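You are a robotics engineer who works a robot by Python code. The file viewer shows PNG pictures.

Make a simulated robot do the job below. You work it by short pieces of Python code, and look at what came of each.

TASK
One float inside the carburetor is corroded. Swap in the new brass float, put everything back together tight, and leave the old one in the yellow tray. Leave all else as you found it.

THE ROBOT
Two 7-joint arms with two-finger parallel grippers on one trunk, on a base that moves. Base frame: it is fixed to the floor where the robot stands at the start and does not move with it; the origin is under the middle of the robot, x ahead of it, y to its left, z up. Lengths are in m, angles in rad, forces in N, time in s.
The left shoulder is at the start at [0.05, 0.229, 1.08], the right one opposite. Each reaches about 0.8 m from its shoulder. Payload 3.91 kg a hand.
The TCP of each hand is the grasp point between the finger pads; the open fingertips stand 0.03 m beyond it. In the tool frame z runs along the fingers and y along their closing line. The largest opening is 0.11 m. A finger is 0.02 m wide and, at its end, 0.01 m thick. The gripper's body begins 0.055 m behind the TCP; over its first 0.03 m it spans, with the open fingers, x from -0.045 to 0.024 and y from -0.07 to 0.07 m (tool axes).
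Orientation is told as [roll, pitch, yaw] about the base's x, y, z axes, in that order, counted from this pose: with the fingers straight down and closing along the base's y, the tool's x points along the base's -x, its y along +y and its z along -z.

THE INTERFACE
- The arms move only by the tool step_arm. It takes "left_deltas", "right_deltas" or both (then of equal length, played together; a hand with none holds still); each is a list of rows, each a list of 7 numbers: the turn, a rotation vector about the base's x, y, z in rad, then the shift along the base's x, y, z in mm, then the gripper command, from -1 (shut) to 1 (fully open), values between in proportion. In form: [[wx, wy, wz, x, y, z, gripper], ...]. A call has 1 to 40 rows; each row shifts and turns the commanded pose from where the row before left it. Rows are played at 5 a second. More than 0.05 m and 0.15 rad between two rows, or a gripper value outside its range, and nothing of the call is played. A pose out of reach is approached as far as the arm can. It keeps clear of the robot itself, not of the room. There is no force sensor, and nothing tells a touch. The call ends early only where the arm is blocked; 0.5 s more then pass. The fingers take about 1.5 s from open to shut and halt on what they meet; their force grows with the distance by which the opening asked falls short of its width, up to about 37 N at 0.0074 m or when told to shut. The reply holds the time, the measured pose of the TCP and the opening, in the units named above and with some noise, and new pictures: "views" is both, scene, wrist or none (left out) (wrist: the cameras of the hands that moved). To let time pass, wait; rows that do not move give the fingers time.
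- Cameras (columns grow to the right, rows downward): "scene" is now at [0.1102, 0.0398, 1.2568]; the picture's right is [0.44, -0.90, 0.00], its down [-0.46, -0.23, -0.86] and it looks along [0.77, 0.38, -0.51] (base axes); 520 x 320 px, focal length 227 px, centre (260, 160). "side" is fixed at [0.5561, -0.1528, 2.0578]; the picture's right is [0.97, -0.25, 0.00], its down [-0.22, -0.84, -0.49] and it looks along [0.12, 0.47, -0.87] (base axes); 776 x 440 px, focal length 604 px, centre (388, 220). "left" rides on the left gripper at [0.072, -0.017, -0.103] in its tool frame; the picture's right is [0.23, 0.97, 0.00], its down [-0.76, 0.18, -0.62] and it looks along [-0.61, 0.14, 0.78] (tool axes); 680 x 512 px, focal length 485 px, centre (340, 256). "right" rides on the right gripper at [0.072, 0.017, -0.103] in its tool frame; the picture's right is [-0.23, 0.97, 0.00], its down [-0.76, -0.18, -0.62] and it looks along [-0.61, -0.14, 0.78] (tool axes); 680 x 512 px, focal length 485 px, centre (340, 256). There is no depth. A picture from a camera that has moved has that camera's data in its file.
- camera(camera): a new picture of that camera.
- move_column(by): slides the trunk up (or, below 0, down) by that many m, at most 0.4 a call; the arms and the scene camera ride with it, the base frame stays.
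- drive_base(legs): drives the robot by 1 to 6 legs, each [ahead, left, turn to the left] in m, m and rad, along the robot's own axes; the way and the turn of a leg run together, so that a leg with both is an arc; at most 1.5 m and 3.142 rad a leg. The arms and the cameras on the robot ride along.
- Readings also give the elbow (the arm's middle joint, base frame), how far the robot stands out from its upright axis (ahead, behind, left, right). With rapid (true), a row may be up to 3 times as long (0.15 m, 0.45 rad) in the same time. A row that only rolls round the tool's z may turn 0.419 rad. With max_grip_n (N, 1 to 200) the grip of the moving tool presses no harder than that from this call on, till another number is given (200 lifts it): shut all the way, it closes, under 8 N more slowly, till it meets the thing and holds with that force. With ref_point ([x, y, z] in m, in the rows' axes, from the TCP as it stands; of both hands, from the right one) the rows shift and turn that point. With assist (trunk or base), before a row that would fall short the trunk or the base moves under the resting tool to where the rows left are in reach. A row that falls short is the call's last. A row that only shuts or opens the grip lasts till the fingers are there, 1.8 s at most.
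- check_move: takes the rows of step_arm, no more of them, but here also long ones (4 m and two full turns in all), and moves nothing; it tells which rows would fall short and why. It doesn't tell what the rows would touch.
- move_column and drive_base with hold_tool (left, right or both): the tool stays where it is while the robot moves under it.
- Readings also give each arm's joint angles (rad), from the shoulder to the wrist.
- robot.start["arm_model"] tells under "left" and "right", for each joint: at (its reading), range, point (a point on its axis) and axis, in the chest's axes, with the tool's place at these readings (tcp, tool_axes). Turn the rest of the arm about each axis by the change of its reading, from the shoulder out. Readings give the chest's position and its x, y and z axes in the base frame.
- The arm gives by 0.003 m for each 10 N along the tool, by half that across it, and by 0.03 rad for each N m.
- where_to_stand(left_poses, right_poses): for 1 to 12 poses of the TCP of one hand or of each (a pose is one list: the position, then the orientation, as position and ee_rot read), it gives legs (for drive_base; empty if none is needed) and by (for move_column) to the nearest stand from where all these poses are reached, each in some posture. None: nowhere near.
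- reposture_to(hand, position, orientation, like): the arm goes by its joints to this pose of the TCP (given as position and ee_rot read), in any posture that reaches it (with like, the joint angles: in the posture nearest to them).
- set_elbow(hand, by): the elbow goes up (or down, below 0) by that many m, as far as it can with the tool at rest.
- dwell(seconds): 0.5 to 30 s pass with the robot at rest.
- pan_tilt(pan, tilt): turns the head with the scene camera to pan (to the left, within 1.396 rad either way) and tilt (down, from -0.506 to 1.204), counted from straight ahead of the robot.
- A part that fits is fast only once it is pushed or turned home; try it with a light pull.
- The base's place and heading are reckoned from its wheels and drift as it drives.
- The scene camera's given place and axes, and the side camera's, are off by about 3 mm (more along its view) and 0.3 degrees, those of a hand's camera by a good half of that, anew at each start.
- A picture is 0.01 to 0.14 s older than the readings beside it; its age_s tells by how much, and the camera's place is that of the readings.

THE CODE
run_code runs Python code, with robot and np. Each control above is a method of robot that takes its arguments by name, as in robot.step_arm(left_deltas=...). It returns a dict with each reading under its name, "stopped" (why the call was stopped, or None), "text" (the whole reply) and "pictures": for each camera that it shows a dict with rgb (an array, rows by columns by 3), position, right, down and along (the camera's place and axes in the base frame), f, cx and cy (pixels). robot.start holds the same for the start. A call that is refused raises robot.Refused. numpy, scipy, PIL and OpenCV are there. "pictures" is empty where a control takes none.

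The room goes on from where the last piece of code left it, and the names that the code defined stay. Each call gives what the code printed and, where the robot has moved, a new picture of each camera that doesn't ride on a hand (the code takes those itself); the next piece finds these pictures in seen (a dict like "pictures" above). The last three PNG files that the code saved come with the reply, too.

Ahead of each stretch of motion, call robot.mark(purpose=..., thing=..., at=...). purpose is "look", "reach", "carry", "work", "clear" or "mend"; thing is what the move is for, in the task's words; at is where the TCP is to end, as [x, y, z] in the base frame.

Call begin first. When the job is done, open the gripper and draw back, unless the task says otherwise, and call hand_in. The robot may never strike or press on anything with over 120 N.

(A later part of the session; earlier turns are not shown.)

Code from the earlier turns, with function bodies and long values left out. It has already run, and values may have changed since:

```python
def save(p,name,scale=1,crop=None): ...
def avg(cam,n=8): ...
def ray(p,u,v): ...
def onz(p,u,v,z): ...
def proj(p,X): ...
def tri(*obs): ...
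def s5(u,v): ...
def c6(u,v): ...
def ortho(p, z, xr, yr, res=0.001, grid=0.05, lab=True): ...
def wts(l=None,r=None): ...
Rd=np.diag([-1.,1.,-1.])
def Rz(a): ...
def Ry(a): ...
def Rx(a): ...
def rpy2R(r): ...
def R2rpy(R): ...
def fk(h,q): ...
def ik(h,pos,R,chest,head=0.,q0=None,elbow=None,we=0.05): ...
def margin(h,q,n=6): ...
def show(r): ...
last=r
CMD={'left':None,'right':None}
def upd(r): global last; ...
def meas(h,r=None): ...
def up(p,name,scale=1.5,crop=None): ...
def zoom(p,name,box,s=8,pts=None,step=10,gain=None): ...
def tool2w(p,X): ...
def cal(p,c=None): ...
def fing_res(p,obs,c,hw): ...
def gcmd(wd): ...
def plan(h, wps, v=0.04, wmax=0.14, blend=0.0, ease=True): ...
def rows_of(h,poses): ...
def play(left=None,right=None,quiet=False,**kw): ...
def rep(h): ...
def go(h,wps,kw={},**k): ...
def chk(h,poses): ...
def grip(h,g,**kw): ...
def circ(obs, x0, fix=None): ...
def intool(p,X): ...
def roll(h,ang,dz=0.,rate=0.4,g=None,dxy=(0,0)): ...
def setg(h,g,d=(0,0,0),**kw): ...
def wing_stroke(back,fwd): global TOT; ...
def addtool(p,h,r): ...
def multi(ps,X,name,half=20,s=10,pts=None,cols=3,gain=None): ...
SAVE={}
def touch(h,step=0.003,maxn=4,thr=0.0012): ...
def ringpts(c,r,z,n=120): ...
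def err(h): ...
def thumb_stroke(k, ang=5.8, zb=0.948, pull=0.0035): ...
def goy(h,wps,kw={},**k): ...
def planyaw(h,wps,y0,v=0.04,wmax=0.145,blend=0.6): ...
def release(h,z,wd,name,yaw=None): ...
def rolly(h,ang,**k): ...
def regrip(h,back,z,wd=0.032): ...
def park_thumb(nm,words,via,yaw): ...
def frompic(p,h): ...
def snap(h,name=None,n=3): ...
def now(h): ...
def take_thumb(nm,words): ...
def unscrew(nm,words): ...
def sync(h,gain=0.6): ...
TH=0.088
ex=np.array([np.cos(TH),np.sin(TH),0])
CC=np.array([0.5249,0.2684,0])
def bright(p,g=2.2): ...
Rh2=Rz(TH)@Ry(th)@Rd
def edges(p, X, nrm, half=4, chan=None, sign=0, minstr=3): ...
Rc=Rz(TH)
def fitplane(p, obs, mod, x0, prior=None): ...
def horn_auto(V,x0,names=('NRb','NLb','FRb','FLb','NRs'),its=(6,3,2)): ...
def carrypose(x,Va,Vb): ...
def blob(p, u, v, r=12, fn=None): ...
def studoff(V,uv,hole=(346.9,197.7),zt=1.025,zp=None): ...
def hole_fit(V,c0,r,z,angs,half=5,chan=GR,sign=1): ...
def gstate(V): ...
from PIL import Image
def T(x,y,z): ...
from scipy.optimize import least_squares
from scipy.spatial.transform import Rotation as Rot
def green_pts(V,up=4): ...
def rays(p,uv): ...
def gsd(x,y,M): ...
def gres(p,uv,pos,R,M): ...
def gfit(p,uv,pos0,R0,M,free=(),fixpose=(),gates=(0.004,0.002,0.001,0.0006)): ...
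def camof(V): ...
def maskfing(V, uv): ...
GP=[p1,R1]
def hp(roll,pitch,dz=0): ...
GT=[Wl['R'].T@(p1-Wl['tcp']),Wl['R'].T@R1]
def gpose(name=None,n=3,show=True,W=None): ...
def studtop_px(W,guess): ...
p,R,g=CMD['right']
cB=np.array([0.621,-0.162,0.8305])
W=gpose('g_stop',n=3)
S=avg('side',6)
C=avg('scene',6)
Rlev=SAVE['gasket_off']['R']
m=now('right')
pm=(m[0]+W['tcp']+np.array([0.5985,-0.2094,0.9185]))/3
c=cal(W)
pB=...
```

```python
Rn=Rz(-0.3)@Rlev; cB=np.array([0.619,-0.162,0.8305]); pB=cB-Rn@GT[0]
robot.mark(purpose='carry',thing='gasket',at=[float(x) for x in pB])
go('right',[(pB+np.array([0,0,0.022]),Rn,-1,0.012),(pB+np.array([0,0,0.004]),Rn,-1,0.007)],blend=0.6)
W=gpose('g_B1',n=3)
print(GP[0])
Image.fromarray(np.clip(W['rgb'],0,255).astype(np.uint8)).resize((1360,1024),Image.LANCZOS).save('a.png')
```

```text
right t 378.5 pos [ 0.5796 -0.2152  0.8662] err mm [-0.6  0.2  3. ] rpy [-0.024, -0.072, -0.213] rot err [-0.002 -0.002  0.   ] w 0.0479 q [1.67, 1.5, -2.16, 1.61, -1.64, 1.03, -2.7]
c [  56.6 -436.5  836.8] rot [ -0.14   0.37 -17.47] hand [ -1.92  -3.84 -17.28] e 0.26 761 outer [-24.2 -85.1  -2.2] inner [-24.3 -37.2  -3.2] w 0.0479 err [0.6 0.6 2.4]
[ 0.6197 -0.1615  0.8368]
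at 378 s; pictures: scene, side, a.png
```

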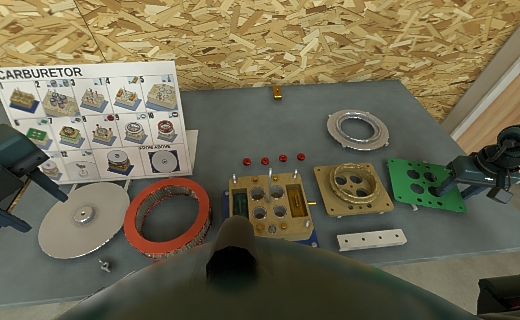

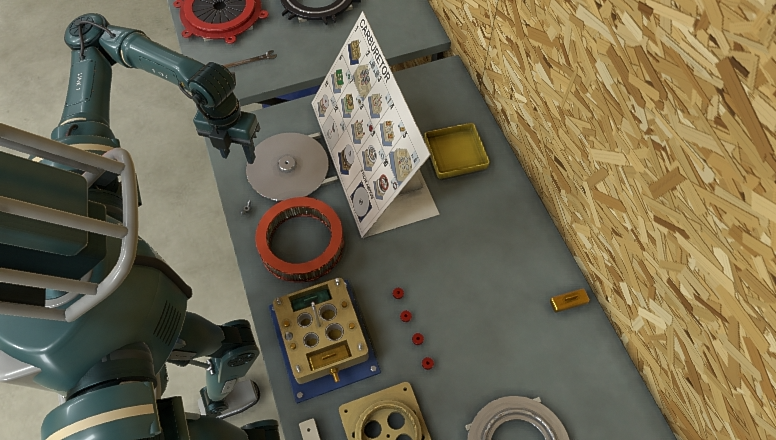

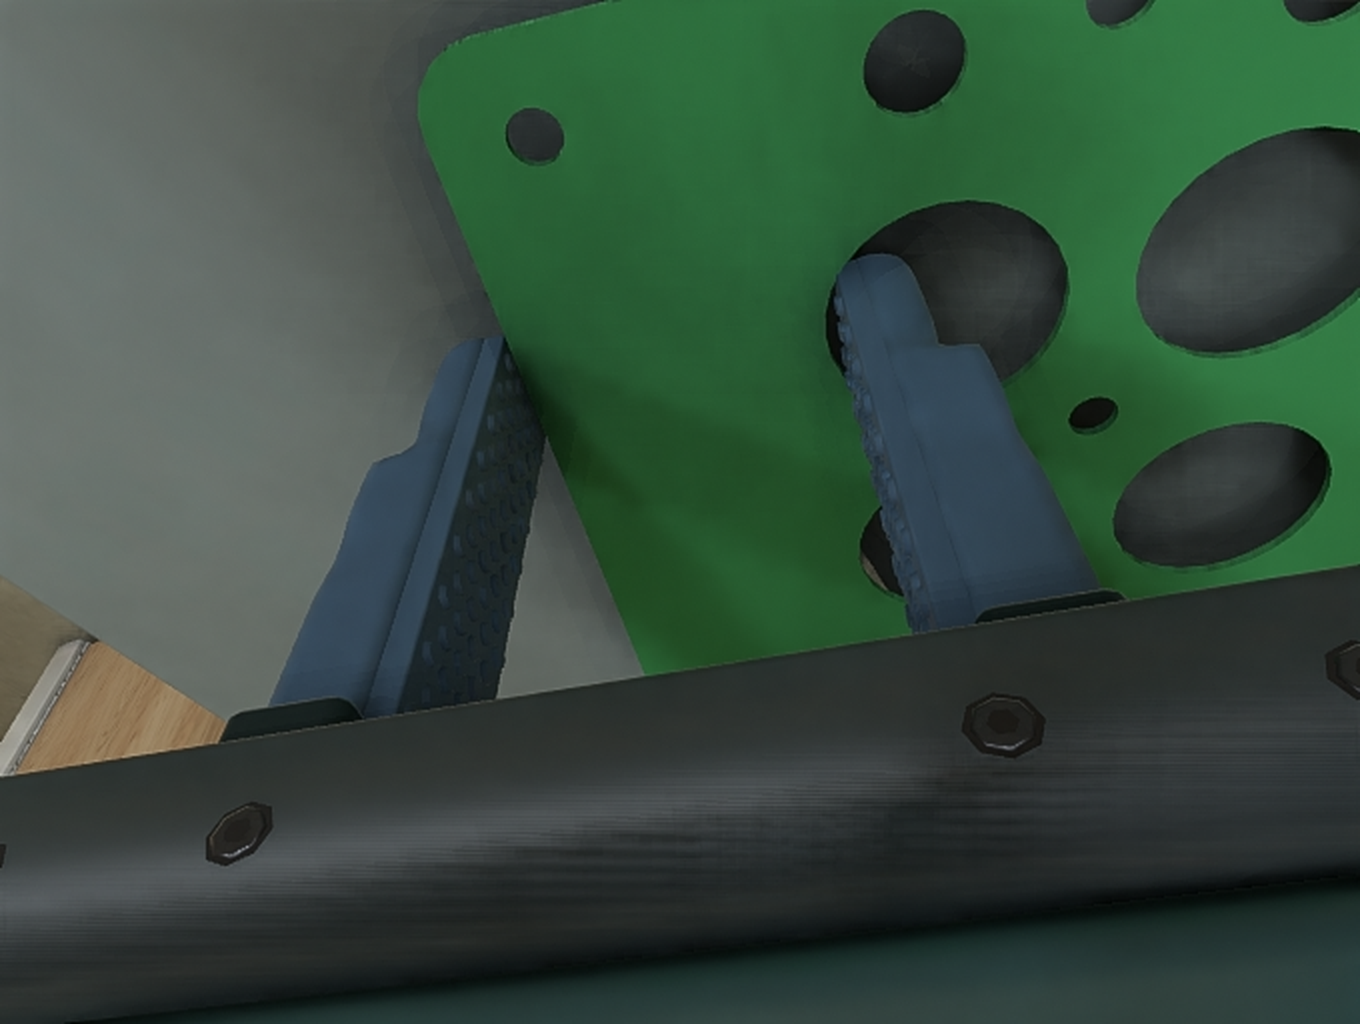

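```python
p,R,g=CMD['right']
go('right',[(p+np.array([0,0,-0.0062]),R,-1,0.003)])
W=gpose('g_B2',n=2)
if GP[0][2]<0.8325:
    robot.mark(purpose='clear',thing='gasket',at=[float(x) for x in CMD['right'][0]])
    play(right=setg('right',gcmd(0.056)))
    W=gpose('g_B3',n=3)
    SAVE['gasket']=dict(p=CMD['right'][0].copy(),R=CMD['right'][1].copy(),pic=W,c=GP[0].copy(),Rg=GP[1].copy())
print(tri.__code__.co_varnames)
def inc(X): return Rc.T@(np.array(X)-CC)
for uv in [(288.8,296.7),(327.5,284),(332,299.5),(293.3,311.8),(306.3,353.6),(346.8,340),(351.7,356.5),(310.8,370.7)]: print('side',np.round(inc(onz(S,*uv,0.904))*1e3,1))
for uv in [(231.7,189.3),(247,188),(285.5,184.8),(300,183.7),(308.5,215.7),(292.3,217.6)]: print('scene',np.round(inc(onz(C,*uv,0.904))*1e3,1))
for z in (0.88,0.89,0.895,0.9):
    print(z,[np.round(inc(onz(S,*uv,z))*1e3,1) for uv in [(304,301),(317,296.3)]],[np.round(inc(onz(C,*uv,z))*1e3,1) for uv in [(240.7,213.5),(239.7,198.5)]])
```

```text
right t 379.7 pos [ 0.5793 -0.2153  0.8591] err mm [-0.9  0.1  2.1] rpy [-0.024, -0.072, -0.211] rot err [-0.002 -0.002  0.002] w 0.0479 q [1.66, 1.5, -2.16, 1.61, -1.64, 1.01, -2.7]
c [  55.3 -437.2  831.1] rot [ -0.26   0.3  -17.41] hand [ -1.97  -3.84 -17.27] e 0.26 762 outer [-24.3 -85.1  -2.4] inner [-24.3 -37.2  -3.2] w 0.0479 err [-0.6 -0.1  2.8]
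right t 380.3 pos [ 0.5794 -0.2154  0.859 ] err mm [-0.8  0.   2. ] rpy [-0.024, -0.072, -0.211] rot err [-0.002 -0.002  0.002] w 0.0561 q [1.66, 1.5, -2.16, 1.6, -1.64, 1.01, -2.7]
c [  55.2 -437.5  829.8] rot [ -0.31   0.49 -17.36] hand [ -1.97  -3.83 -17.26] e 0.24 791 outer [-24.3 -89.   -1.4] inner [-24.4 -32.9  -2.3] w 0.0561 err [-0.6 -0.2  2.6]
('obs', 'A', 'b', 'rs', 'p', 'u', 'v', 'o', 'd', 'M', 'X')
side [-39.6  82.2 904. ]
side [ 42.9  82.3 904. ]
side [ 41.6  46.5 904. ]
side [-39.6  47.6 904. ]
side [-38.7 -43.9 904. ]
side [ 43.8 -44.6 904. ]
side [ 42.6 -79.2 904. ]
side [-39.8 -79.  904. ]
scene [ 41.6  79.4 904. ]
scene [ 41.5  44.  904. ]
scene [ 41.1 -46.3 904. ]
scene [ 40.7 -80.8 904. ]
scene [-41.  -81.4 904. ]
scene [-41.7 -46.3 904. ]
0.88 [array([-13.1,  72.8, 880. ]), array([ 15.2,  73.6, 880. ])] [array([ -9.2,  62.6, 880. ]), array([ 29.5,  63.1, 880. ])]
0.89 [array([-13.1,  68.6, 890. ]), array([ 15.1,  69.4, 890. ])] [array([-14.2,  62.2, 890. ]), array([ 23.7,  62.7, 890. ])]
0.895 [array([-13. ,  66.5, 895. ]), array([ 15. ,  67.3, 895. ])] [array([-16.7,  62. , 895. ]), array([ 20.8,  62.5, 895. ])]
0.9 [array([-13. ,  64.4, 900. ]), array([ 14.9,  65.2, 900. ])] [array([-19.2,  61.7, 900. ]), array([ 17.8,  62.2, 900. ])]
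at 380 s; pictures: scene, side
```

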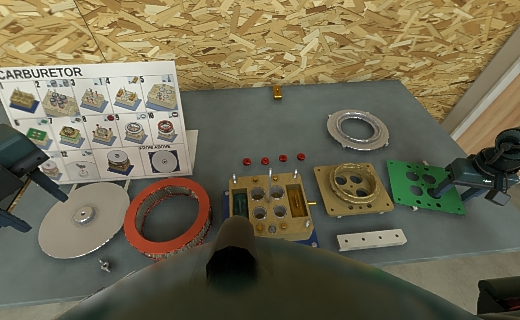

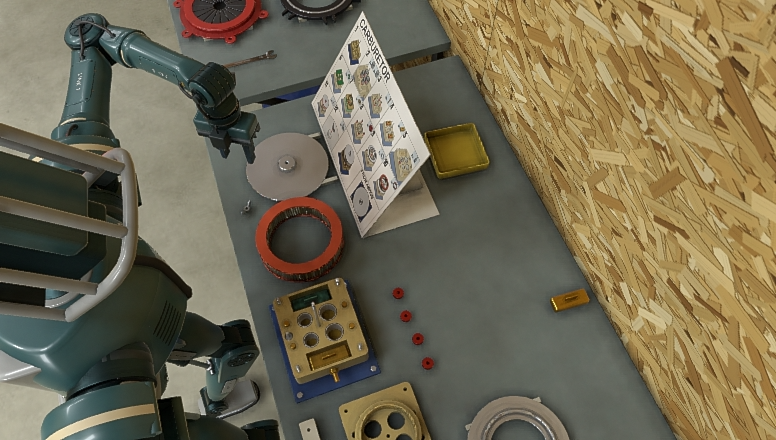

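```python
def Rp(pitch,yaw=TH): # fingers point down and ahead by pitch
    return Rz(yaw)@Ry(-np.radians(pitch))@Rd
print(Rp(35)[:,2], Rh2[:,2])
def cw(x,y,z): return CC+Rc@np.array([x,y,0])+np.array([0,0,z])
p,R,g=CMD['right']
for pit in (35,30,25):
    a=np.radians(pit); Rf=Rp(pit)
    tipc=cw(0.0052,0.063,0.8895+0.0095*np.sin(a)); pg=tipc-0.031*Rf[:,2]
    g2=gcmd(0.010)
    wps=[(p+np.array([0,0,0.02]),R,g,0.012),(p+np.array([-0.02,0.06,0.12]),None,g,0.04),(pg+np.array([-0.025,-0.17,0.065]),Rf,g2,0.04),(pg-0.025*ex+np.array([0,0,0.065]),Rf,g2,0.04),(pg+np.array([0,0,0.03]),Rf,g2,0.02),(pg,Rf,g2,0.02)]
    seq=plan('right',wps,blend=1.0)
    print(pit,pg,len(seq),chk('right',seq)[:500])
```

```text
[ 0.5714  0.0504 -0.8192] [-0.4677 -0.0413 -0.8829]
35 [0.5068 0.3301 0.9203] 23 right hand would fall short: row 10, 11, 12, 13, 14, 15 (row 10: joint 4 at its end (1 is at the shoulder); short by 0.004 m and 0.0 rad; another posture of the arm reaches the last pose; with assist the robot looks for a place from which the rows are in reach)
30 [0.5091 0.3303 0.9211] 23 right hand would fall short: row 11, 12, 13, 14, 15 (row 11: joint 4 at its end (1 is at the shoulder); short by 0.029 m and 0.052 rad; another posture of the arm reaches the last pose; with assist the robot looks for a place from which the rows are in reach)
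25 [0.5115 0.3305 0.9216] 23 right hand would fall short: row 11, 12, 13, 14 (row 11: joint 4 at its end (1 is at the shoulder); short by 0.011 m and 0.017 rad; another posture of the arm reaches the last pose; with assist the robot looks for a place from which the rows are in reach)
at 380 s; pictures: scene, side
```

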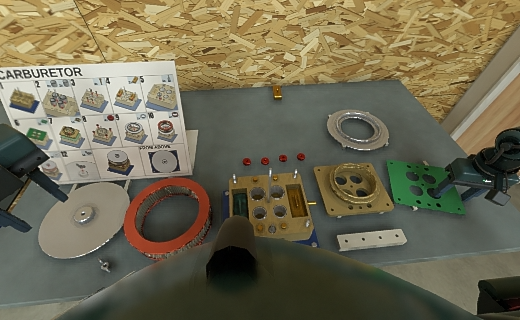

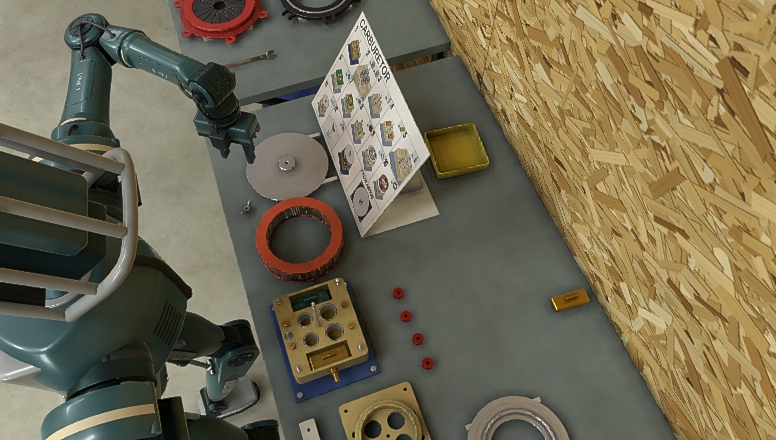

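```python
def fpath(pit):
    a=np.radians(pit); Rf=Rp(pit)
    tipc=cw(0.0052,0.063,0.8895+0.0095*np.sin(a)); pg=tipc-0.031*Rf[:,2]
    g2=gcmd(0.010)
    wps=[(p+np.array([0,0,0.02]),R,g,0.012),(p+np.array([0.0,0.09,0.11]),R,g,0.04),(np.array([0.56,0.17,1.065]),Rp(0),g2,0.045),(np.array([0.535,0.30,1.068]),Rp(8),g2,0.04),(pg+np.array([0.004,0,0.09]),Rp(pit*0.7),g2,0.03),(pg+np.array([0,0,0.032]),Rf,g2,0.02)]
    return pg,Rf,g2,wps
for pit in (35,30):
    pg,Rf,g2,wps=fpath(pit)
    seq=plan('right',wps+[(pg,Rf,g2,0.01),(pg+np.array([0,0,0.07]),Rf,g2,0.02)],blend=1.0)
    print(pit,pg,len(seq),chk('right',seq)[:500])
# tray/new float reach from a turned stand
def pose(p,R): return [float(x) for x in np.r_[p,R2rpy(R)]]
Rt=Rp(45,np.pi/2); Rn_=Rp(30,0.088)
for poses in ([pose([0.955,0.632,0.872],Rt),pose([0.955,0.60,0.93],Rt),pose([1.05,0.219,0.875],Rn_),pose([1.04,0.219,0.93],Rn_)],):
    r=robot.where_to_stand(right_poses=poses); print(r['text'][:600])
```

```text
35 [0.5068 0.3301 0.9203] 29 every row is in reach
30 [0.5091 0.3303 0.9211] 29 every row is in reach
legs: None
by: None
at 380 s; pictures: scene, side
```

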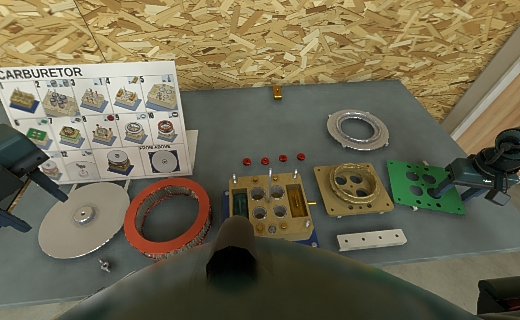

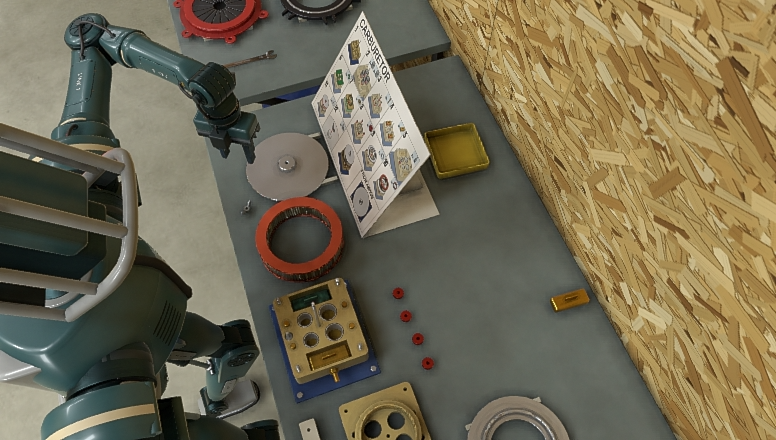

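```python
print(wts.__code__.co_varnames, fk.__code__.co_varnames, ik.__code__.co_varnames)
def ws(poses,h='right'):
    r=robot.where_to_stand(**{h+'_poses':poses})
    if r.get('legs') is None: return None
    x,y,th=0.1696,0.2874,0.082
    for a,b,t in r['legs']:
        if abs(t)<1e-6: dx,dy=a,b
        else: dx=(a*np.sin(t)-b*(1-np.cos(t)))/t; dy=(a*(1-np.cos(t))+b*np.sin(t))/t
        x+=dx*np.cos(th)-dy*np.sin(th); y+=dx*np.sin(th)+dy*np.cos(th); th+=t
    return np.round([x,y,th],3),r['legs'],r['by']
for pit in (30,45,60):
    print('new',pit,ws([pose([1.066-0.02,0.219,0.875],Rp(pit,0.088))]))
for pit in (35,50):
  for yaw in (0.6,1.0,1.57):
    Rt=Rp(pit,yaw); tcp=np.array([0.95,0.645,0.85])-0.031*Rt[:,2]
    print('tray',pit,yaw,ws([pose(tcp,Rt)]),'| left',ws([pose(tcp,Rt)],'left'))
```

```text
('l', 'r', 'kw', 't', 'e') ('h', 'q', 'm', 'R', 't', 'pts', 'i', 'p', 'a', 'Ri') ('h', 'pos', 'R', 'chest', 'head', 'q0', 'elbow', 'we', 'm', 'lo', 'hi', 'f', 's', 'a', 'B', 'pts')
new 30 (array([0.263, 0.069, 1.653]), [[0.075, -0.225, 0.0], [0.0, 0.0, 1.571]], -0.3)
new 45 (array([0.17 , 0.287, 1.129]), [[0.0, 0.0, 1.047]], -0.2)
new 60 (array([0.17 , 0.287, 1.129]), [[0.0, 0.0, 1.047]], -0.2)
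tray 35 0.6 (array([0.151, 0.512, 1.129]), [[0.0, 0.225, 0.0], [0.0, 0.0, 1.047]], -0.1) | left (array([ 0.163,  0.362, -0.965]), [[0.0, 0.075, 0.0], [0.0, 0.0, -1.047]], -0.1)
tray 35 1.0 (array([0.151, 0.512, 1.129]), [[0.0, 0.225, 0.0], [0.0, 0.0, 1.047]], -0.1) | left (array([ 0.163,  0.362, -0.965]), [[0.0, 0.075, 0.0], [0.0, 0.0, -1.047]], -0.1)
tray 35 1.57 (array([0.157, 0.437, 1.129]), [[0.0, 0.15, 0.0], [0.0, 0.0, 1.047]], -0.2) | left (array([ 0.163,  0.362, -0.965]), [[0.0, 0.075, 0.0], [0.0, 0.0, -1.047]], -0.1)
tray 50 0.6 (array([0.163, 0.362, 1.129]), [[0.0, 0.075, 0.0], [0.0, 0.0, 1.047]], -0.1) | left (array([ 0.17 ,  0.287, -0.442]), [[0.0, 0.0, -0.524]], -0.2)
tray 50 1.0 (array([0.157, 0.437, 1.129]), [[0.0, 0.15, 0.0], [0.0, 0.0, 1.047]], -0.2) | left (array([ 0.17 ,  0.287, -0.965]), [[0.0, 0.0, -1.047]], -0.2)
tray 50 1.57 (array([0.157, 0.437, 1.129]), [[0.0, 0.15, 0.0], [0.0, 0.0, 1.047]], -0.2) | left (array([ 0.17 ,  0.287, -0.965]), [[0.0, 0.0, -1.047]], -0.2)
at 380 s; pictures: scene, side
```

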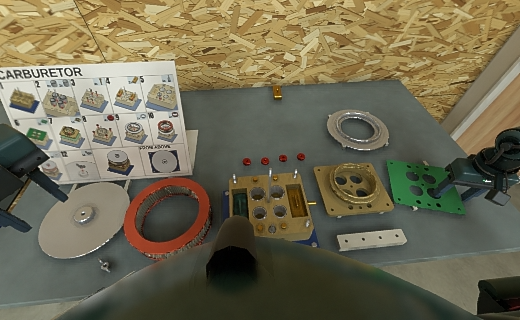

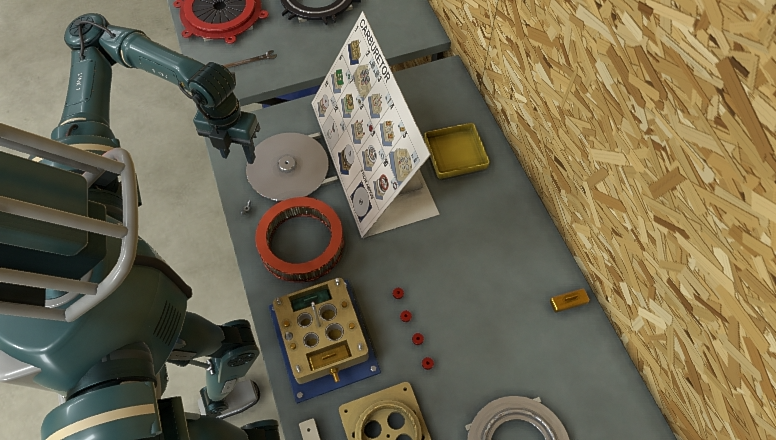

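```python
q=np.array(last['right_joint angles'] if 'right_joint angles' in last else last['right_joint_angles'])
o=fk('right',q); print([np.shape(x) for x in o]); print(o)
print([k for k in last.keys()])
```

```text
[(3,), (3, 3), (7, 3)]
(array([ 0.3646, -0.5367, -0.3436]), array([[-0.9538,  0.2943,  0.0606],
       [ 0.292 ,  0.9554, -0.0442],
       [-0.0709, -0.0245, -0.9972]]), array([[ 0.05  , -0.1646,  0.    ],
       [ 0.05  , -0.229 ,  0.    ],
       [ 0.057 , -0.3217,  0.0006],
       [ 0.0906, -0.5369, -0.0077],
       [ 0.176 , -0.5477, -0.0547],
       [ 0.353 , -0.5283, -0.1541],
       [ 0.3564, -0.5307, -0.209 ]]))
['stopped', 'text', 'clock', 'left_position', 'left_ee_rot', 'left_width', 'left_joint angles', 'left_elbow', 'right_position', 'right_ee_rot', 'right_width', 'right_joint angles', 'right_elbow', "right joints allow a turn about the tool's z of", 'trunk travel left (down, up)', 'robot x, y, heading', 'stands out', 'chest position', 'chest axes', 'head pan, tilt', 'pictures']
at 380 s; pictures: none, as the robot has not moved
```

```python
RNG=np.array(robot.start['arm_model']['right']['range'])
CARD=np.array([[0.663,0.484,0.82],[0.626,0.905,0.82],[0.777,0.914,1.084],[0.811,0.492,1.084]])
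cu=np.linspace(0,1,25)
CARDP=np.array([(CARD[0]*(1-a)+CARD[1]*a)*(1-b)+(CARD[3]*(1-a)+CARD[2]*a)*b for a in cu for b in cu])
STUDP=np.array([[CC[0],CC[1],z] for z in np.linspace(0.9,1.025,8)])
def wfk(q,st,h='right'):
    t,R,pts=fk(h,q); B=Rz(st[2]); o=np.array([st[0],st[1],st[3]])
    return o+B@t,B@R,o+pts@B.T
def segd(P,a,b):
    d=b-a; t=np.clip((P-a)@d/(d@d),0,1); return np.linalg.norm(P-a-np.outer(t,d),axis=1).min()
def clear(q,st,P):
    t,R,pts=wfk(q,st)
    cam=t+R@np.array([0.072,0.017,-0.103])
    return min(segd(P,pts[0],pts[1])-0.07,segd(P,pts[1],pts[3])-0.06,segd(P,pts[3],pts[5])-0.05,segd(P,pts[5],t-0.09*R[:,2])-0.05,segd(P,t-0.075*R[:,2]-0.05*R[:,1],t-0.075*R[:,2]+0.05*R[:,1])-0.035,segd(P,cam,cam+1e-4)-0.03)
def solve(pos,R,st,q0):
    def f(q):
        t,Rr_,pts=wfk(q,st)
        return np.r_[(t-pos)*100,Rot.from_matrix(Rr_@R.T).as_rotvec()*20,(q-q0)*0.02,max(0,0.04-clear(q,st,CARDP))*10]
    s=least_squares(f,np.clip(q0,RNG[:,0]+0.06,RNG[:,1]-0.06),bounds=(RNG[:,0]+0.05,RNG[:,1]-0.05))
    t,Rr_,pts=wfk(s.x,st)
    return s.x,np.linalg.norm(t-pos),pts
q0=np.array([1.6,1.0,-1.7,0.9,-1.3,1.0,-1.5])
for st in [(0.225,0.26,1.57,1.14),(0.225,0.30,1.4,1.14),(0.215,0.33,1.3,1.14),(0.225,0.26,1.3,1.14),(0.225,0.26,1.57,1.2)]:
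    print('stand',st)
    for pit,yaw in ((35,1.57),(45,1.57),(45,1.3),(45,1.0),(55,1.3)):
        Rt=Rp(pit,yaw); tcp=np.array([0.95,0.645,0.86])-0.031*Rt[:,2]
        qq,e,pts=solve(tcp,Rt,st,q0)
        print('  tray',pit,yaw,'err %.3f'%e,np.round(qq,2),'card %.3f stud %.3f'%(clear(qq,st,CARDP),clear(qq,st,STUDP)),'elbow',np.round(pts[3],2))
    for pit in (25,35):
        Rt=Rp(pit,0.088); tcp=np.array([1.07,0.219,0.85])-0.031*Rt[:,2]
        qq,e,pts=solve(tcp,Rt,st,q0)
        print('  new',pit,'err %.3f'%e,np.round(qq,2),'card %.3f stud %.3f'%(clear(qq,st,CARDP),clear(qq,st,STUDP)),'elbow',np.round(pts[3],2))
```

```text
stand (0.225, 0.26, 1.57, 1.14)
  tray 35 1.57 err 0.027 [ 0.03  1.88 -0.89  1.5  -1.57  0.07 -2.95] card -0.010 stud 0.071 elbow [0.75 0.32 1.22]
  tray 45 1.57 err 0.000 [-0.2   1.79 -0.77  1.1  -2.81 -0.62 -1.68] card 0.040 stud 0.071 elbow [0.76 0.33 1.19]
  tray 45 1.3 err 0.011 [ 0.79  1.79 -1.44  1.47 -1.57  0.15 -2.95] card 0.016 stud 0.068 elbow [0.76 0.28 1.18]
  tray 45 1.0 err 0.000 [ 2.53  2.07 -2.42  1.49 -2.14  0.81 -2.9 ] card 0.016 stud 0.020 elbow [0.73 0.24 1.02]
  tray 55 1.3 err 0.000 [ 0.84  1.78 -1.59  1.36 -2.58 -0.23 -1.94] card 0.051 stud 0.066 elbow [0.76 0.28 1.17]
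  new 25 err 0.000 [ 1.47  2.25 -1.93  1.11 -1.46  0.79 -2.78] card 0.267 stud 0.058 elbow [0.71 0.13 1.15]
  new 35 err 0.000 [ 1.33  2.3  -2.02  1.29 -1.6   0.48 -2.51] card 0.264 stud 0.065 elbow [0.7  0.12 1.18]
stand (0.225, 0.3, 1.4, 1.14)
  tray 35 1.57 err 0.026 [-0.44  1.92 -0.39  1.52 -1.57  0.07 -2.95] card -0.009 stud 0.069 elbow [0.76 0.32 1.22]
  tray 45 1.57 err 0.000 [-0.74  1.9  -0.25  1.13 -2.72 -0.62 -1.74] card 0.040 stud 0.069 elbow [0.76 0.34 1.2 ]
  tray 45 1.3 err 0.010 [-0.03  1.73 -0.61  1.49 -1.57  0.15 -2.95] card 0.018 stud 0.067 elbow [0.77 0.28 1.18]
  tray 45 1.0 err 0.000 [ 2.2   1.69 -2.52  1.51 -2.01  0.51 -2.6 ] card 0.012 stud 0.052 elbow [0.76 0.25 1.11]
  tray 55 1.3 err 0.000 [ 0.22  1.68 -0.9   1.39 -2.81 -0.19 -1.76] card 0.055 stud 0.064 elbow [0.77 0.27 1.16]
  new 25 err 0.000 [ 1.44  2.11 -1.89  1.14 -1.49  0.79 -2.76] card 0.269 stud 0.058 elbow [0.71 0.12 1.15]
  new 35 err 0.000 [ 1.3   2.16 -1.94  1.32 -1.65  0.5  -2.48] card 0.265 stud 0.063 elbow [0.7  0.11 1.18]
stand (0.215, 0.33, 1.3, 1.14)
  tray 35 1.57 err 0.030 [ 2.06  1.48 -2.52  1.48 -1.85  0.44 -2.95] card -0.006 stud 0.062 elbow [0.76 0.28 1.15]
  tray 45 1.57 err 0.000 [-0.95  1.94  0.01  1.08 -2.81 -0.64 -1.69] card 0.038 stud 0.076 elbow [0.76 0.34 1.19]
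  tray 45 1.3 err 0.012 [ 2.07  1.55 -2.52  1.47 -1.75  0.33 -2.95] card 0.017 stud 0.058 elbow [0.75 0.26 1.13]
  tray 45 1.0 err 0.000 [-0.12  1.18  0.16  1.48 -2.11  0.79 -2.92] card 0.014 stud 0.020 elbow [0.73 0.25 1.02]
  tray 55 1.3 err 0.000 [-0.69  1.82 -0.14  1.35 -2.3  -0.3  -2.14] card 0.045 stud 0.072 elbow [0.76 0.3  1.18]
  new 25 err 0.000 [ 1.47  1.98 -1.89  1.07 -1.47  0.81 -2.82] card 0.265 stud 0.056 elbow [0.7  0.14 1.14]
  new 35 err 0.000 [ 1.35  2.06 -1.91  1.25 -1.63  0.54 -2.57] card 0.264 stud 0.061 elbow [0.69 0.12 1.16]
stand (0.225, 0.26, 1.3, 1.14)
  tray 35 1.57 err 0.028 [ 1.97  1.26 -2.52  1.36 -1.69  0.36 -2.95] card 0.002 stud 0.061 elbow [0.77 0.27 1.17]
  tray 45 1.57 err 0.025 [ 1.92  1.32 -2.52  1.37 -1.73  0.14 -2.95] card 0.028 stud 0.060 elbow [0.77 0.25 1.16]
  tray 45 1.3 err 0.010 [ 1.89  1.32 -2.43  1.33 -1.57  0.25 -2.95] card 0.024 stud 0.060 elbow [0.77 0.26 1.15]
  tray 45 1.0 err 0.000 [ 0.36  1.1  -0.24  1.35 -2.22  0.85 -2.87] card 0.018 stud 0.021 elbow [0.74 0.24 1.01]
  tray 55 1.3 err 0.001 [ 1.85  1.31 -2.52  1.24 -2.81 -0.17 -1.69] card 0.059 stud 0.059 elbow [0.77 0.26 1.15]
  new 25 err 0.000 [ 1.38  1.92 -1.81  1.2  -1.6   0.83 -2.57] card 0.277 stud 0.064 elbow [0.72 0.08 1.15]
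  new 35 err 0.000 [ 1.27  1.98 -1.82  1.37 -1.85  0.61 -2.26] card 0.268 stud 0.064 elbow [0.71 0.07 1.17]
stand (0.225, 0.26, 1.57, 1.2)
  tray 35 1.57 err 0.000 [-0.98  1.83 -0.18  0.95 -2.81 -0.64 -1.58] card 0.023 stud 0.123 elbow [0.75 0.38 1.23]
  tray 45 1.57 err 0.000 [-0.89  1.66 -0.08  0.97 -2.81 -0.62 -1.75] card 0.039 stud 0.122 elbow [0.76 0.34 1.2 ]
  tray 45 1.3 err 0.000 [-0.02  1.67 -0.88  1.22 -2.81 -0.25 -1.61] card 0.023 stud 0.123 elbow [0.76 0.32 1.22]
  tray 45 1.0 err 0.000 [ 2.    1.76 -2.52  1.39 -2.1   0.32 -2.45] card 0.005 stud 0.109 elbow [0.76 0.27 1.17]
  tray 55 1.3 err 0.000 [ 1.21  1.65 -2.07  1.23 -2.23 -0.3  -2.28] card 0.044 stud 0.118 elbow [0.76 0.3  1.19]
  new 25 err 0.000 [ 1.61  2.19 -2.16  1.01 -1.43  0.68 -2.8 ] card 0.264 stud 0.110 elbow [0.72 0.14 1.18]
  new 35 err 0.000 [ 1.41  2.19 -2.25  1.19 -1.58  0.32 -2.45] card 0.260 stud 0.119 elbow [0.72 0.14 1.22]
at 380 s; pictures: none, as the robot has not moved
```

```python
def Rq(pit,yaw=TH): return Rp(pit,yaw)@Rz(np.pi)
q0=np.array([1.4,1.7,-1.7,1.2,-1.0,0.7,-0.5])
for st in [(0.225,0.26,1.57,1.2),(0.215,0.2874,1.4,1.2),(0.20,0.30,1.3,1.2),(0.17,0.2874,1.4,1.2),(0.17,0.2874,1.57,1.15),(0.17,0.2874,1.3,1.15)]:
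    print('stand',st)
    for pit,yaw in ((35,1.57),(40,1.57),(45,1.66),(45,1.4),(50,1.4)):
        Rt=Rq(pit,yaw); tcp=np.array([0.96,0.648,0.86])-0.031*Rt[:,2]
        qq,e,pts=solve(tcp,Rt,st,q0)
        print('  tray',pit,yaw,'err %.3f'%e,np.round(qq,2),'card %.3f stud %.3f'%(clear(qq,st,CARDP),clear(qq,st,STUDP)),'elbow',np.round(pts[3],2))
    for pit in (30,35,40):
        Rt=Rq(pit,0.088); tcp=np.array([1.07,0.219,0.85])-0.031*Rt[:,2]
        qq,e,pts=solve(tcp,Rt,st,q0)
        print('  new',pit,'err %.3f'%e,np.round(qq,2),'card %.3f stud %.3f'%(clear(qq,st,CARDP),clear(qq,st,STUDP)),'elbow',np.round(pts[3],2))
st0=(0.1705,0.2889,0.085,1.2)
for pit in (30,35,40):
    Rt=Rq(pit); tcp=cw(0.005,0.063,0.895)-0.031*Rt[:,2]
    qq,e,pts=solve(tcp,Rt,st0,np.array([1.5,0.5,-1.6,2,-1.5,1.4,1.5]))
    print('  carb',pit,'err %.3f'%e,np.round(qq,2),'stud %.3f'%(clear(qq,st0,STUDP)),'elbow',np.round(pts[3],2))
```

```text
stand (0.225, 0.26, 1.57, 1.2)
  tray 35 1.57 err 0.000 [-0.16  1.34 -0.03  0.86 -1.1   0.86 -0.97] card 0.035 stud 0.100 elbow [0.76 0.32 1.13]
  tray 40 1.57 err 0.000 [ 0.75  1.53 -1.46  0.88 -0.27  0.66 -1.36] card 0.038 stud 0.116 elbow [0.76 0.33 1.18]
  tray 45 1.66 err 0.000 [ 0.9   1.48 -1.72  0.77  0.04  0.78 -1.65] card 0.043 stud 0.115 elbow [0.76 0.34 1.17]
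  tray 45 1.4 err 0.000 [ 1.8   1.62 -2.52  1.07 -0.19  0.41 -1.32] card 0.039 stud 0.116 elbow [0.76 0.31 1.18]
  tray 50 1.4 err 0.000 [ 1.3   1.6  -2.13  1.08  0.31  0.41 -1.75] card 0.044 stud 0.117 elbow [0.76 0.31 1.19]
  new 30 err 0.000 [ 1.12  2.04 -2.3   1.11 -0.72  0.26  0.13] card 0.249 stud 0.123 elbow [0.74 0.19 1.24]
  new 35 err 0.000 [ 1.03  2.02 -2.32  1.19 -0.57  0.08  0.06] card 0.245 stud 0.123 elbow [0.74 0.2  1.25]
  new 40 err 0.000 [ 1.02  2.02 -2.34  1.25 -0.44 -0.07 -0.06] card 0.243 stud 0.123 elbow [0.74 0.2  1.25]
stand (0.215, 0.2874, 1.4, 1.2)
  tray 35 1.57 err 0.000 [ 0.65  1.26 -0.81  0.78 -1.12  0.9  -0.99] card 0.031 stud 0.095 elbow [0.75 0.32 1.12]
  tray 40 1.57 err 0.000 [ 0.88  1.33 -1.32  0.8  -0.67  0.75 -1.19] card 0.040 stud 0.103 elbow [0.75 0.32 1.15]
  tray 45 1.66 err 0.000 [ 0.91  1.29 -1.43  0.67 -0.38  0.84 -1.48] card 0.046 stud 0.102 elbow [0.75 0.33 1.14]
  tray 45 1.4 err 0.000 [ 1.    1.42 -1.6   1.   -0.45  0.46 -1.16] card 0.041 stud 0.108 elbow [0.76 0.3  1.16]
  tray 50 1.4 err 0.000 [ 0.86  1.43 -1.49  1.02 -0.16  0.42 -1.43] card 0.050 stud 0.106 elbow [0.76 0.29 1.16]
  new 30 err 0.000 [ 0.94  1.88 -2.05  1.09 -0.85  0.29  0.24] card 0.252 stud 0.123 elbow [0.73 0.18 1.24]
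  new 35 err 0.000 [ 0.7   1.86 -1.97  1.17 -0.63  0.09  0.15] card 0.246 stud 0.123 elbow [0.74 0.2  1.25]
  new 40 err 0.000 [ 0.66  1.86 -1.98  1.24 -0.37 -0.07 -0.09] card 0.244 stud 0.123 elbow [0.74 0.2  1.25]
stand (0.2, 0.3, 1.3, 1.2)
  tray 35 1.57 err 0.000 [ 0.95  1.09 -1.03  0.57 -1.14  0.97 -1.09] card 0.017 stud 0.090 elbow [0.73 0.35 1.12]
  tray 40 1.57 err 0.000 [ 0.78  1.08 -0.73  0.6  -1.22  0.97 -1.14] card 0.031 stud 0.081 elbow [0.72 0.33 1.1 ]
  tray 45 1.66 err 0.000 [ 0.9   1.04 -0.94  0.4  -0.91  1.03 -1.43] card 0.032 stud 0.085 elbow [0.72 0.35 1.1 ]
  tray 45 1.4 err 0.000 [ 0.88  1.26 -1.26  0.86 -0.77  0.59 -1.04] card 0.040 stud 0.093 elbow [0.74 0.3  1.13]
  tray 50 1.4 err 0.000 [ 0.89  1.28 -1.36  0.88 -0.45  0.51 -1.28] card 0.049 stud 0.093 elbow [0.74 0.29 1.13]
  new 30 err 0.000 [ 1.03  1.77 -1.97  1.   -1.05  0.4   0.32] card 0.256 stud 0.120 elbow [0.72 0.16 1.22]
  new 35 err 0.000 [ 0.84  1.78 -1.89  1.09 -1.17  0.23  0.52] card 0.254 stud 0.123 elbow [0.72 0.17 1.23]
  new 40 err 0.000 [ 1.7   1.96 -2.28  1.16 -1.96  0.42  0.85] card 0.263 stud 0.111 elbow [0.69 0.11 1.17]
stand (0.17, 0.2874, 1.4, 1.2)
  tray 35 1.57 err 0.005 [ 1.01  1.04 -0.95  0.19 -1.13  1.07 -1.31] card -0.017 stud 0.098 elbow [0.69 0.4  1.12]
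  tray 40 1.57 err 0.004 [ 1.    1.06 -1.24  0.18 -0.71  1.04 -1.42] card -0.005 stud 0.095 elbow [0.69 0.4  1.11]
  tray 45 1.66 err 0.010 [ 0.92  1.05 -0.95  0.15 -0.83  1.09 -1.56] card 0.005 stud 0.091 elbow [0.69 0.39 1.11]
  tray 45 1.4 err 0.000 [ 0.53  1.18 -0.54  0.61 -1.09  0.8  -1.09] card 0.026 stud 0.073 elbow [0.7  0.33 1.1 ]
  tray 50 1.4 err 0.000 [ 0.43  1.17 -0.45  0.63 -0.96  0.76 -1.21] card 0.038 stud 0.068 elbow [0.69 0.32 1.09]
  new 30 err 0.000 [ 1.42  1.75 -2.44  0.72 -0.66  0.47 -0.02] card 0.239 stud 0.112 elbow [0.7  0.2  1.19]
  new 35 err 0.000 [ 1.26  1.78 -2.33  0.85 -0.69  0.3   0.05] card 0.242 stud 0.116 elbow [0.7  0.19 1.2 ]
  new 40 err 0.000 [ 1.11  1.79 -2.28  0.94 -0.63  0.13  0.05] card 0.241 stud 0.120 elbow [0.7  0.19 1.21]
stand (0.17, 0.2874, 1.57, 1.15)
  tray 35 1.57 err 0.000 [ 0.25  1.35 -0.18  0.52 -1.19  1.13 -1.15] card 0.002 stud 0.069 elbow [0.7  0.37 1.09]
  tray 40 1.57 err 0.000 [ 0.06  1.32  0.06  0.56 -1.15  1.1  -1.21] card 0.016 stud 0.062 elbow [0.7  0.36 1.08]
  tray 45 1.66 err 0.001 [ 0.41  1.31 -0.31  0.31 -0.95  1.19 -1.47] card 0.011 stud 0.071 elbow [0.7  0.39 1.08]
  tray 45 1.4 err 0.000 [ 2.01  1.67 -2.52  0.85 -0.44  0.68 -1.21] card 0.026 stud 0.073 elbow [0.71 0.33 1.13]
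  tray 50 1.4 err 0.000 [ 1.94  1.68 -2.52  0.86 -0.21  0.64 -1.4 ] card 0.035 stud 0.071 elbow [0.71 0.32 1.13]
  new 30 err 0.000 [ 1.48  2.06 -2.21  0.71 -0.95  0.64 -0.02] card 0.236 stud 0.065 elbow [0.68 0.2  1.15]
  new 35 err 0.000 [ 1.38  2.1  -2.23  0.85 -0.91  0.46  0.03] card 0.240 stud 0.072 elbow [0.67 0.2  1.16]
  new 40 err 0.000 [ 1.29  2.11 -2.27  0.95 -0.82  0.27  0.04] card 0.241 stud 0.078 elbow [0.67 0.19 1.18]
stand (0.17, 0.2874, 1.3, 1.15)
  tray 35 1.57 err 0.004 [ 1.24  0.95 -1.18  0.19 -1.14  1.13 -1.23] card -0.009 stud 0.055 elbow [0.69 0.39 1.09]
  tray 40 1.57 err 0.002 [ 1.16  0.97 -0.97  0.22 -1.19  1.11 -1.28] card 0.005 stud 0.050 elbow [0.69 0.38 1.09]
  tray 45 1.66 err 0.008 [ 1.16  0.97 -1.13  0.15 -0.9   1.14 -1.47] card 0.013 stud 0.049 elbow [0.69 0.38 1.08]
  tray 45 1.4 err 0.000 [ 0.83  1.14 -0.76  0.68 -1.22  0.86 -0.94] card 0.036 stud 0.030 elbow [0.7  0.31 1.07]
  tray 50 1.4 err 0.000 [ 1.08  1.23 -1.43  0.72 -0.58  0.67 -1.18] card 0.045 stud 0.044 elbow [0.71 0.3  1.1 ]
  new 30 err 0.000 [ 1.14  1.76 -1.84  0.87 -1.17  0.61  0.28] card 0.257 stud 0.076 elbow [0.69 0.15 1.16]
  new 35 err 0.000 [ 1.07  1.81 -1.83  0.98 -1.28  0.46  0.43] card 0.258 stud 0.080 elbow [0.69 0.14 1.17]
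  new 40 err 0.000 [ 1.09  1.84 -1.87  1.07 -1.52  0.35  0.67] card 0.259 stud 0.082 elbow [0.68 0.14 1.17]
  carb 30 err 0.000 [ 1.43  0.16 -1.87  2.13 -2.34  1.61  2.05] stud 0.015 elbow [0.55 0.06 1.15]
  carb 35 err 0.000 [ 1.42  0.14 -1.91  2.15 -2.43  1.67  2.11] stud 0.022 elbow [0.55 0.07 1.15]
  carb 40 err 0.000 [ 1.4   0.1  -1.96  2.17 -2.53  1.73  2.16] stud 0.026 elbow [0.54 0.08 1.14]
at 380 s; pictures: none, as the robot has not moved
```

```python
p,R,g=CMD['right']
pit=35; a=np.radians(pit); Rf=Rq(pit)
tipc=cw(0.0052,0.063,0.8895+0.0095*np.sin(a)); pg=tipc-0.031*Rf[:,2]
g2=gcmd(0.011)
wps=[(p+np.array([0,0,0.02]),R,g,0.012),(p+np.array([0.0,0.09,0.11]),Rp(0,-0.9),g,0.04),(np.array([0.56,0.17,1.065]),Rp(0,-2.1),g2,0.045),(np.array([0.535,0.30,1.068]),Rq(6,0.3),g2,0.04),(pg+np.array([0.004,0,0.09]),Rq(24),g2,0.03),(pg+np.array([0,0,0.030]),Rf,g2,0.02)]
seq=plan('right',wps,blend=1.0)
t=chk('right',seq); print(len(seq),t[:400])
if t.startswith('every'):
    robot.mark(purpose='reach',thing='corroded float',at=[float(x) for x in pg])
    play(right=seq,max_grip_n=20)
    W=snap('right','f_hover',4)
    Image.fromarray(np.clip(W['rgb'],0,255).astype(np.uint8)).resize((1360,1024),Image.LANCZOS).save('a.png')
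```

```text
28 every row is in reach
right t 386.4 pos [0.5072 0.3318 0.9537] err mm [0.4 1.7 3.4] rpy [0.002, 0.604, -3.053] rot err [-0.002  0.007 -0.001] w 0.0111 q [1.88, -0.04, -2.11, 2.18, -2.12, 1.34, 2.37]
at 386 s; pictures: scene, side, a.png
```

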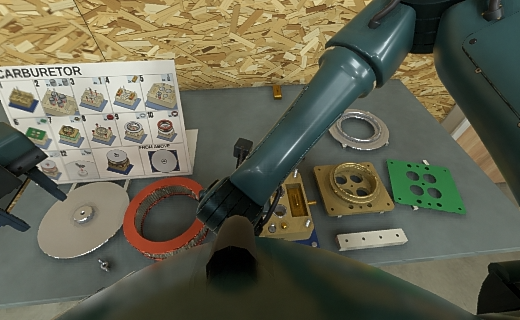

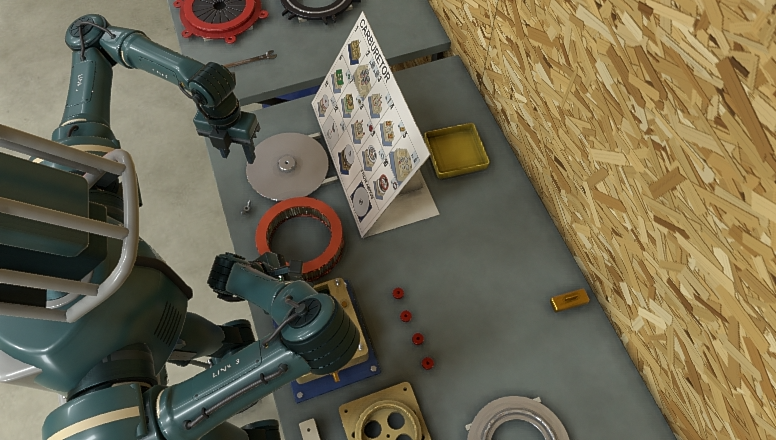

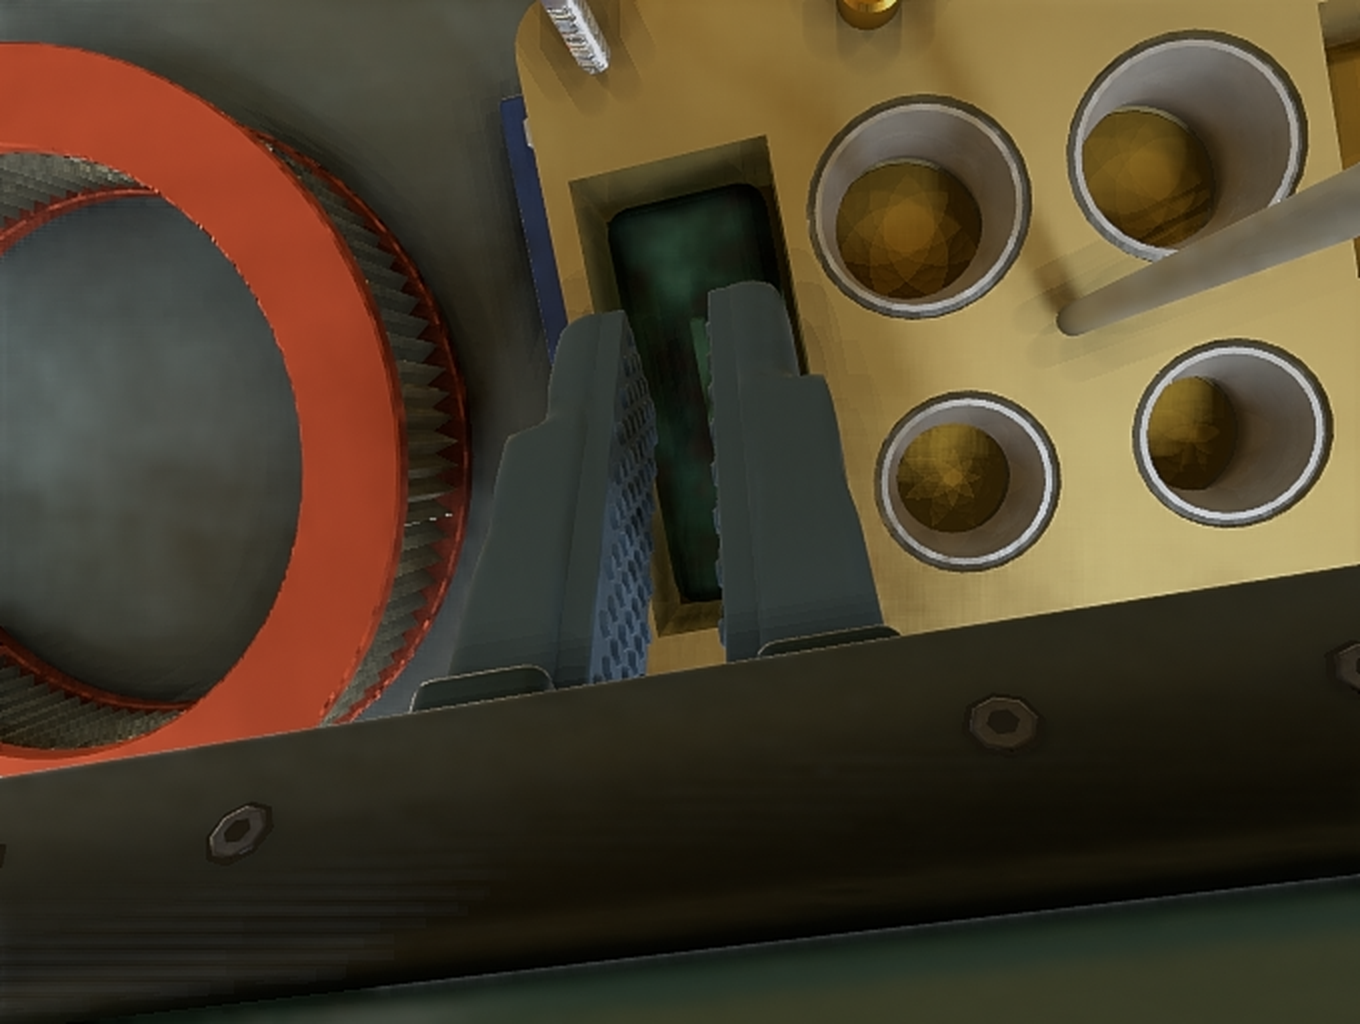

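```python
c=cal(W); WF=W
print('tcp',W['tcp'],CMD['right'][0],'cam',inc(c['position']))
tip=W['tcp']+0.031*W['R'][:,2]; print('tip',np.round(inc(tip)*1e3,1))
for nm,uv in (('bowl FL',(569,181)),('bowl FR',(766,135)),('bowl N',(659,637)),('stud',(1073,320)),('bFL',(919,206)),('bFR',(1187,148)),('bNL',(967,481)),('bNR',(1233,433))):
    print(nm,np.round(inc(onz(c,uv[0]/2-0.25,uv[1]/2-0.25,0.904))*1e3,1))
for z in (0.896,0.9,0.903):
    print('fin',z,[np.round(inc(onz(c,u/2-.25,v/2-.25,z))*1e3,1) for u,v in ((691,320),(705,317),(710,440))])
for z in (0.875,0.88,0.885,0.89):
    print('float',z,[np.round(inc(onz(c,u/2-.25,v/2-.25,z))*1e3,1) for u,v in ((609,240),(680,198),(775,230),(700,602),(665,510))])
zoom(W,'a.png',(270,55,420,325),4,gain=2.2)
S=avg('side',4)
zoom(S,'b.png',(540,275,600,325),16)
```

```text
tcp [0.5073 0.3307 0.9534] [0.5068 0.3301 0.9503] cam [-0.01    0.0472  1.0761]
tip [  5.5  63.6 927.9]
bowl FL [ 41.8  80.1 904. ]
bowl FR [ 41.8  44.8 904. ]
bowl N [-41.3  79.6 904. ]
stud [  0.5  -0.  904. ]
bFL [ 24.5  21.6 904. ]
bFR [ 24.4 -21.9 904. ]
bNL [-23.1  21.4 904. ]
bNR [-22.9 -22.1 904. ]
fin 0.896 [array([ 14.6,  64.1, 896. ]), array([ 14.6,  61.4, 896. ]), array([ -7.8,  64.7, 896. ])]
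fin 0.9 [array([ 14. ,  63.7, 900. ]), array([ 14.1,  61.1, 900. ]), array([ -7.8,  64.3, 900. ])]
fin 0.903 [array([ 13.6,  63.4, 903. ]), array([ 13.6,  60.9, 903. ]), array([ -7.9,  64. , 903. ])]
float 0.875 [array([ 36.9,  79.7, 875. ]), array([ 42.1,  63.7, 875. ]), array([ 31.7,  45.9, 875. ]), array([-40.6,  75. , 875. ]), array([-20.2,  78.7, 875. ])]
float 0.88 [array([ 35.8,  78.9, 880. ]), array([ 40.8,  63.3, 880. ]), array([ 30.7,  46. , 880. ]), array([-39.8,  74.3, 880. ]), array([-19.9,  77.9, 880. ])]
float 0.885 [array([ 34.6,  78.1, 885. ]), array([ 39.5,  62.9, 885. ]), array([ 29.6,  46. , 885. ]), array([-39.1,  73.6, 885. ]), array([-19.7,  77.2, 885. ])]
float 0.89 [array([ 33.4,  77.3, 890. ]), array([ 38.2,  62.5, 890. ]), array([ 28.6,  46. , 890. ]), array([-38.3,  73. , 890. ]), array([-19.4,  76.4, 890. ])]
at 386 s; pictures: a.png, b.png
```

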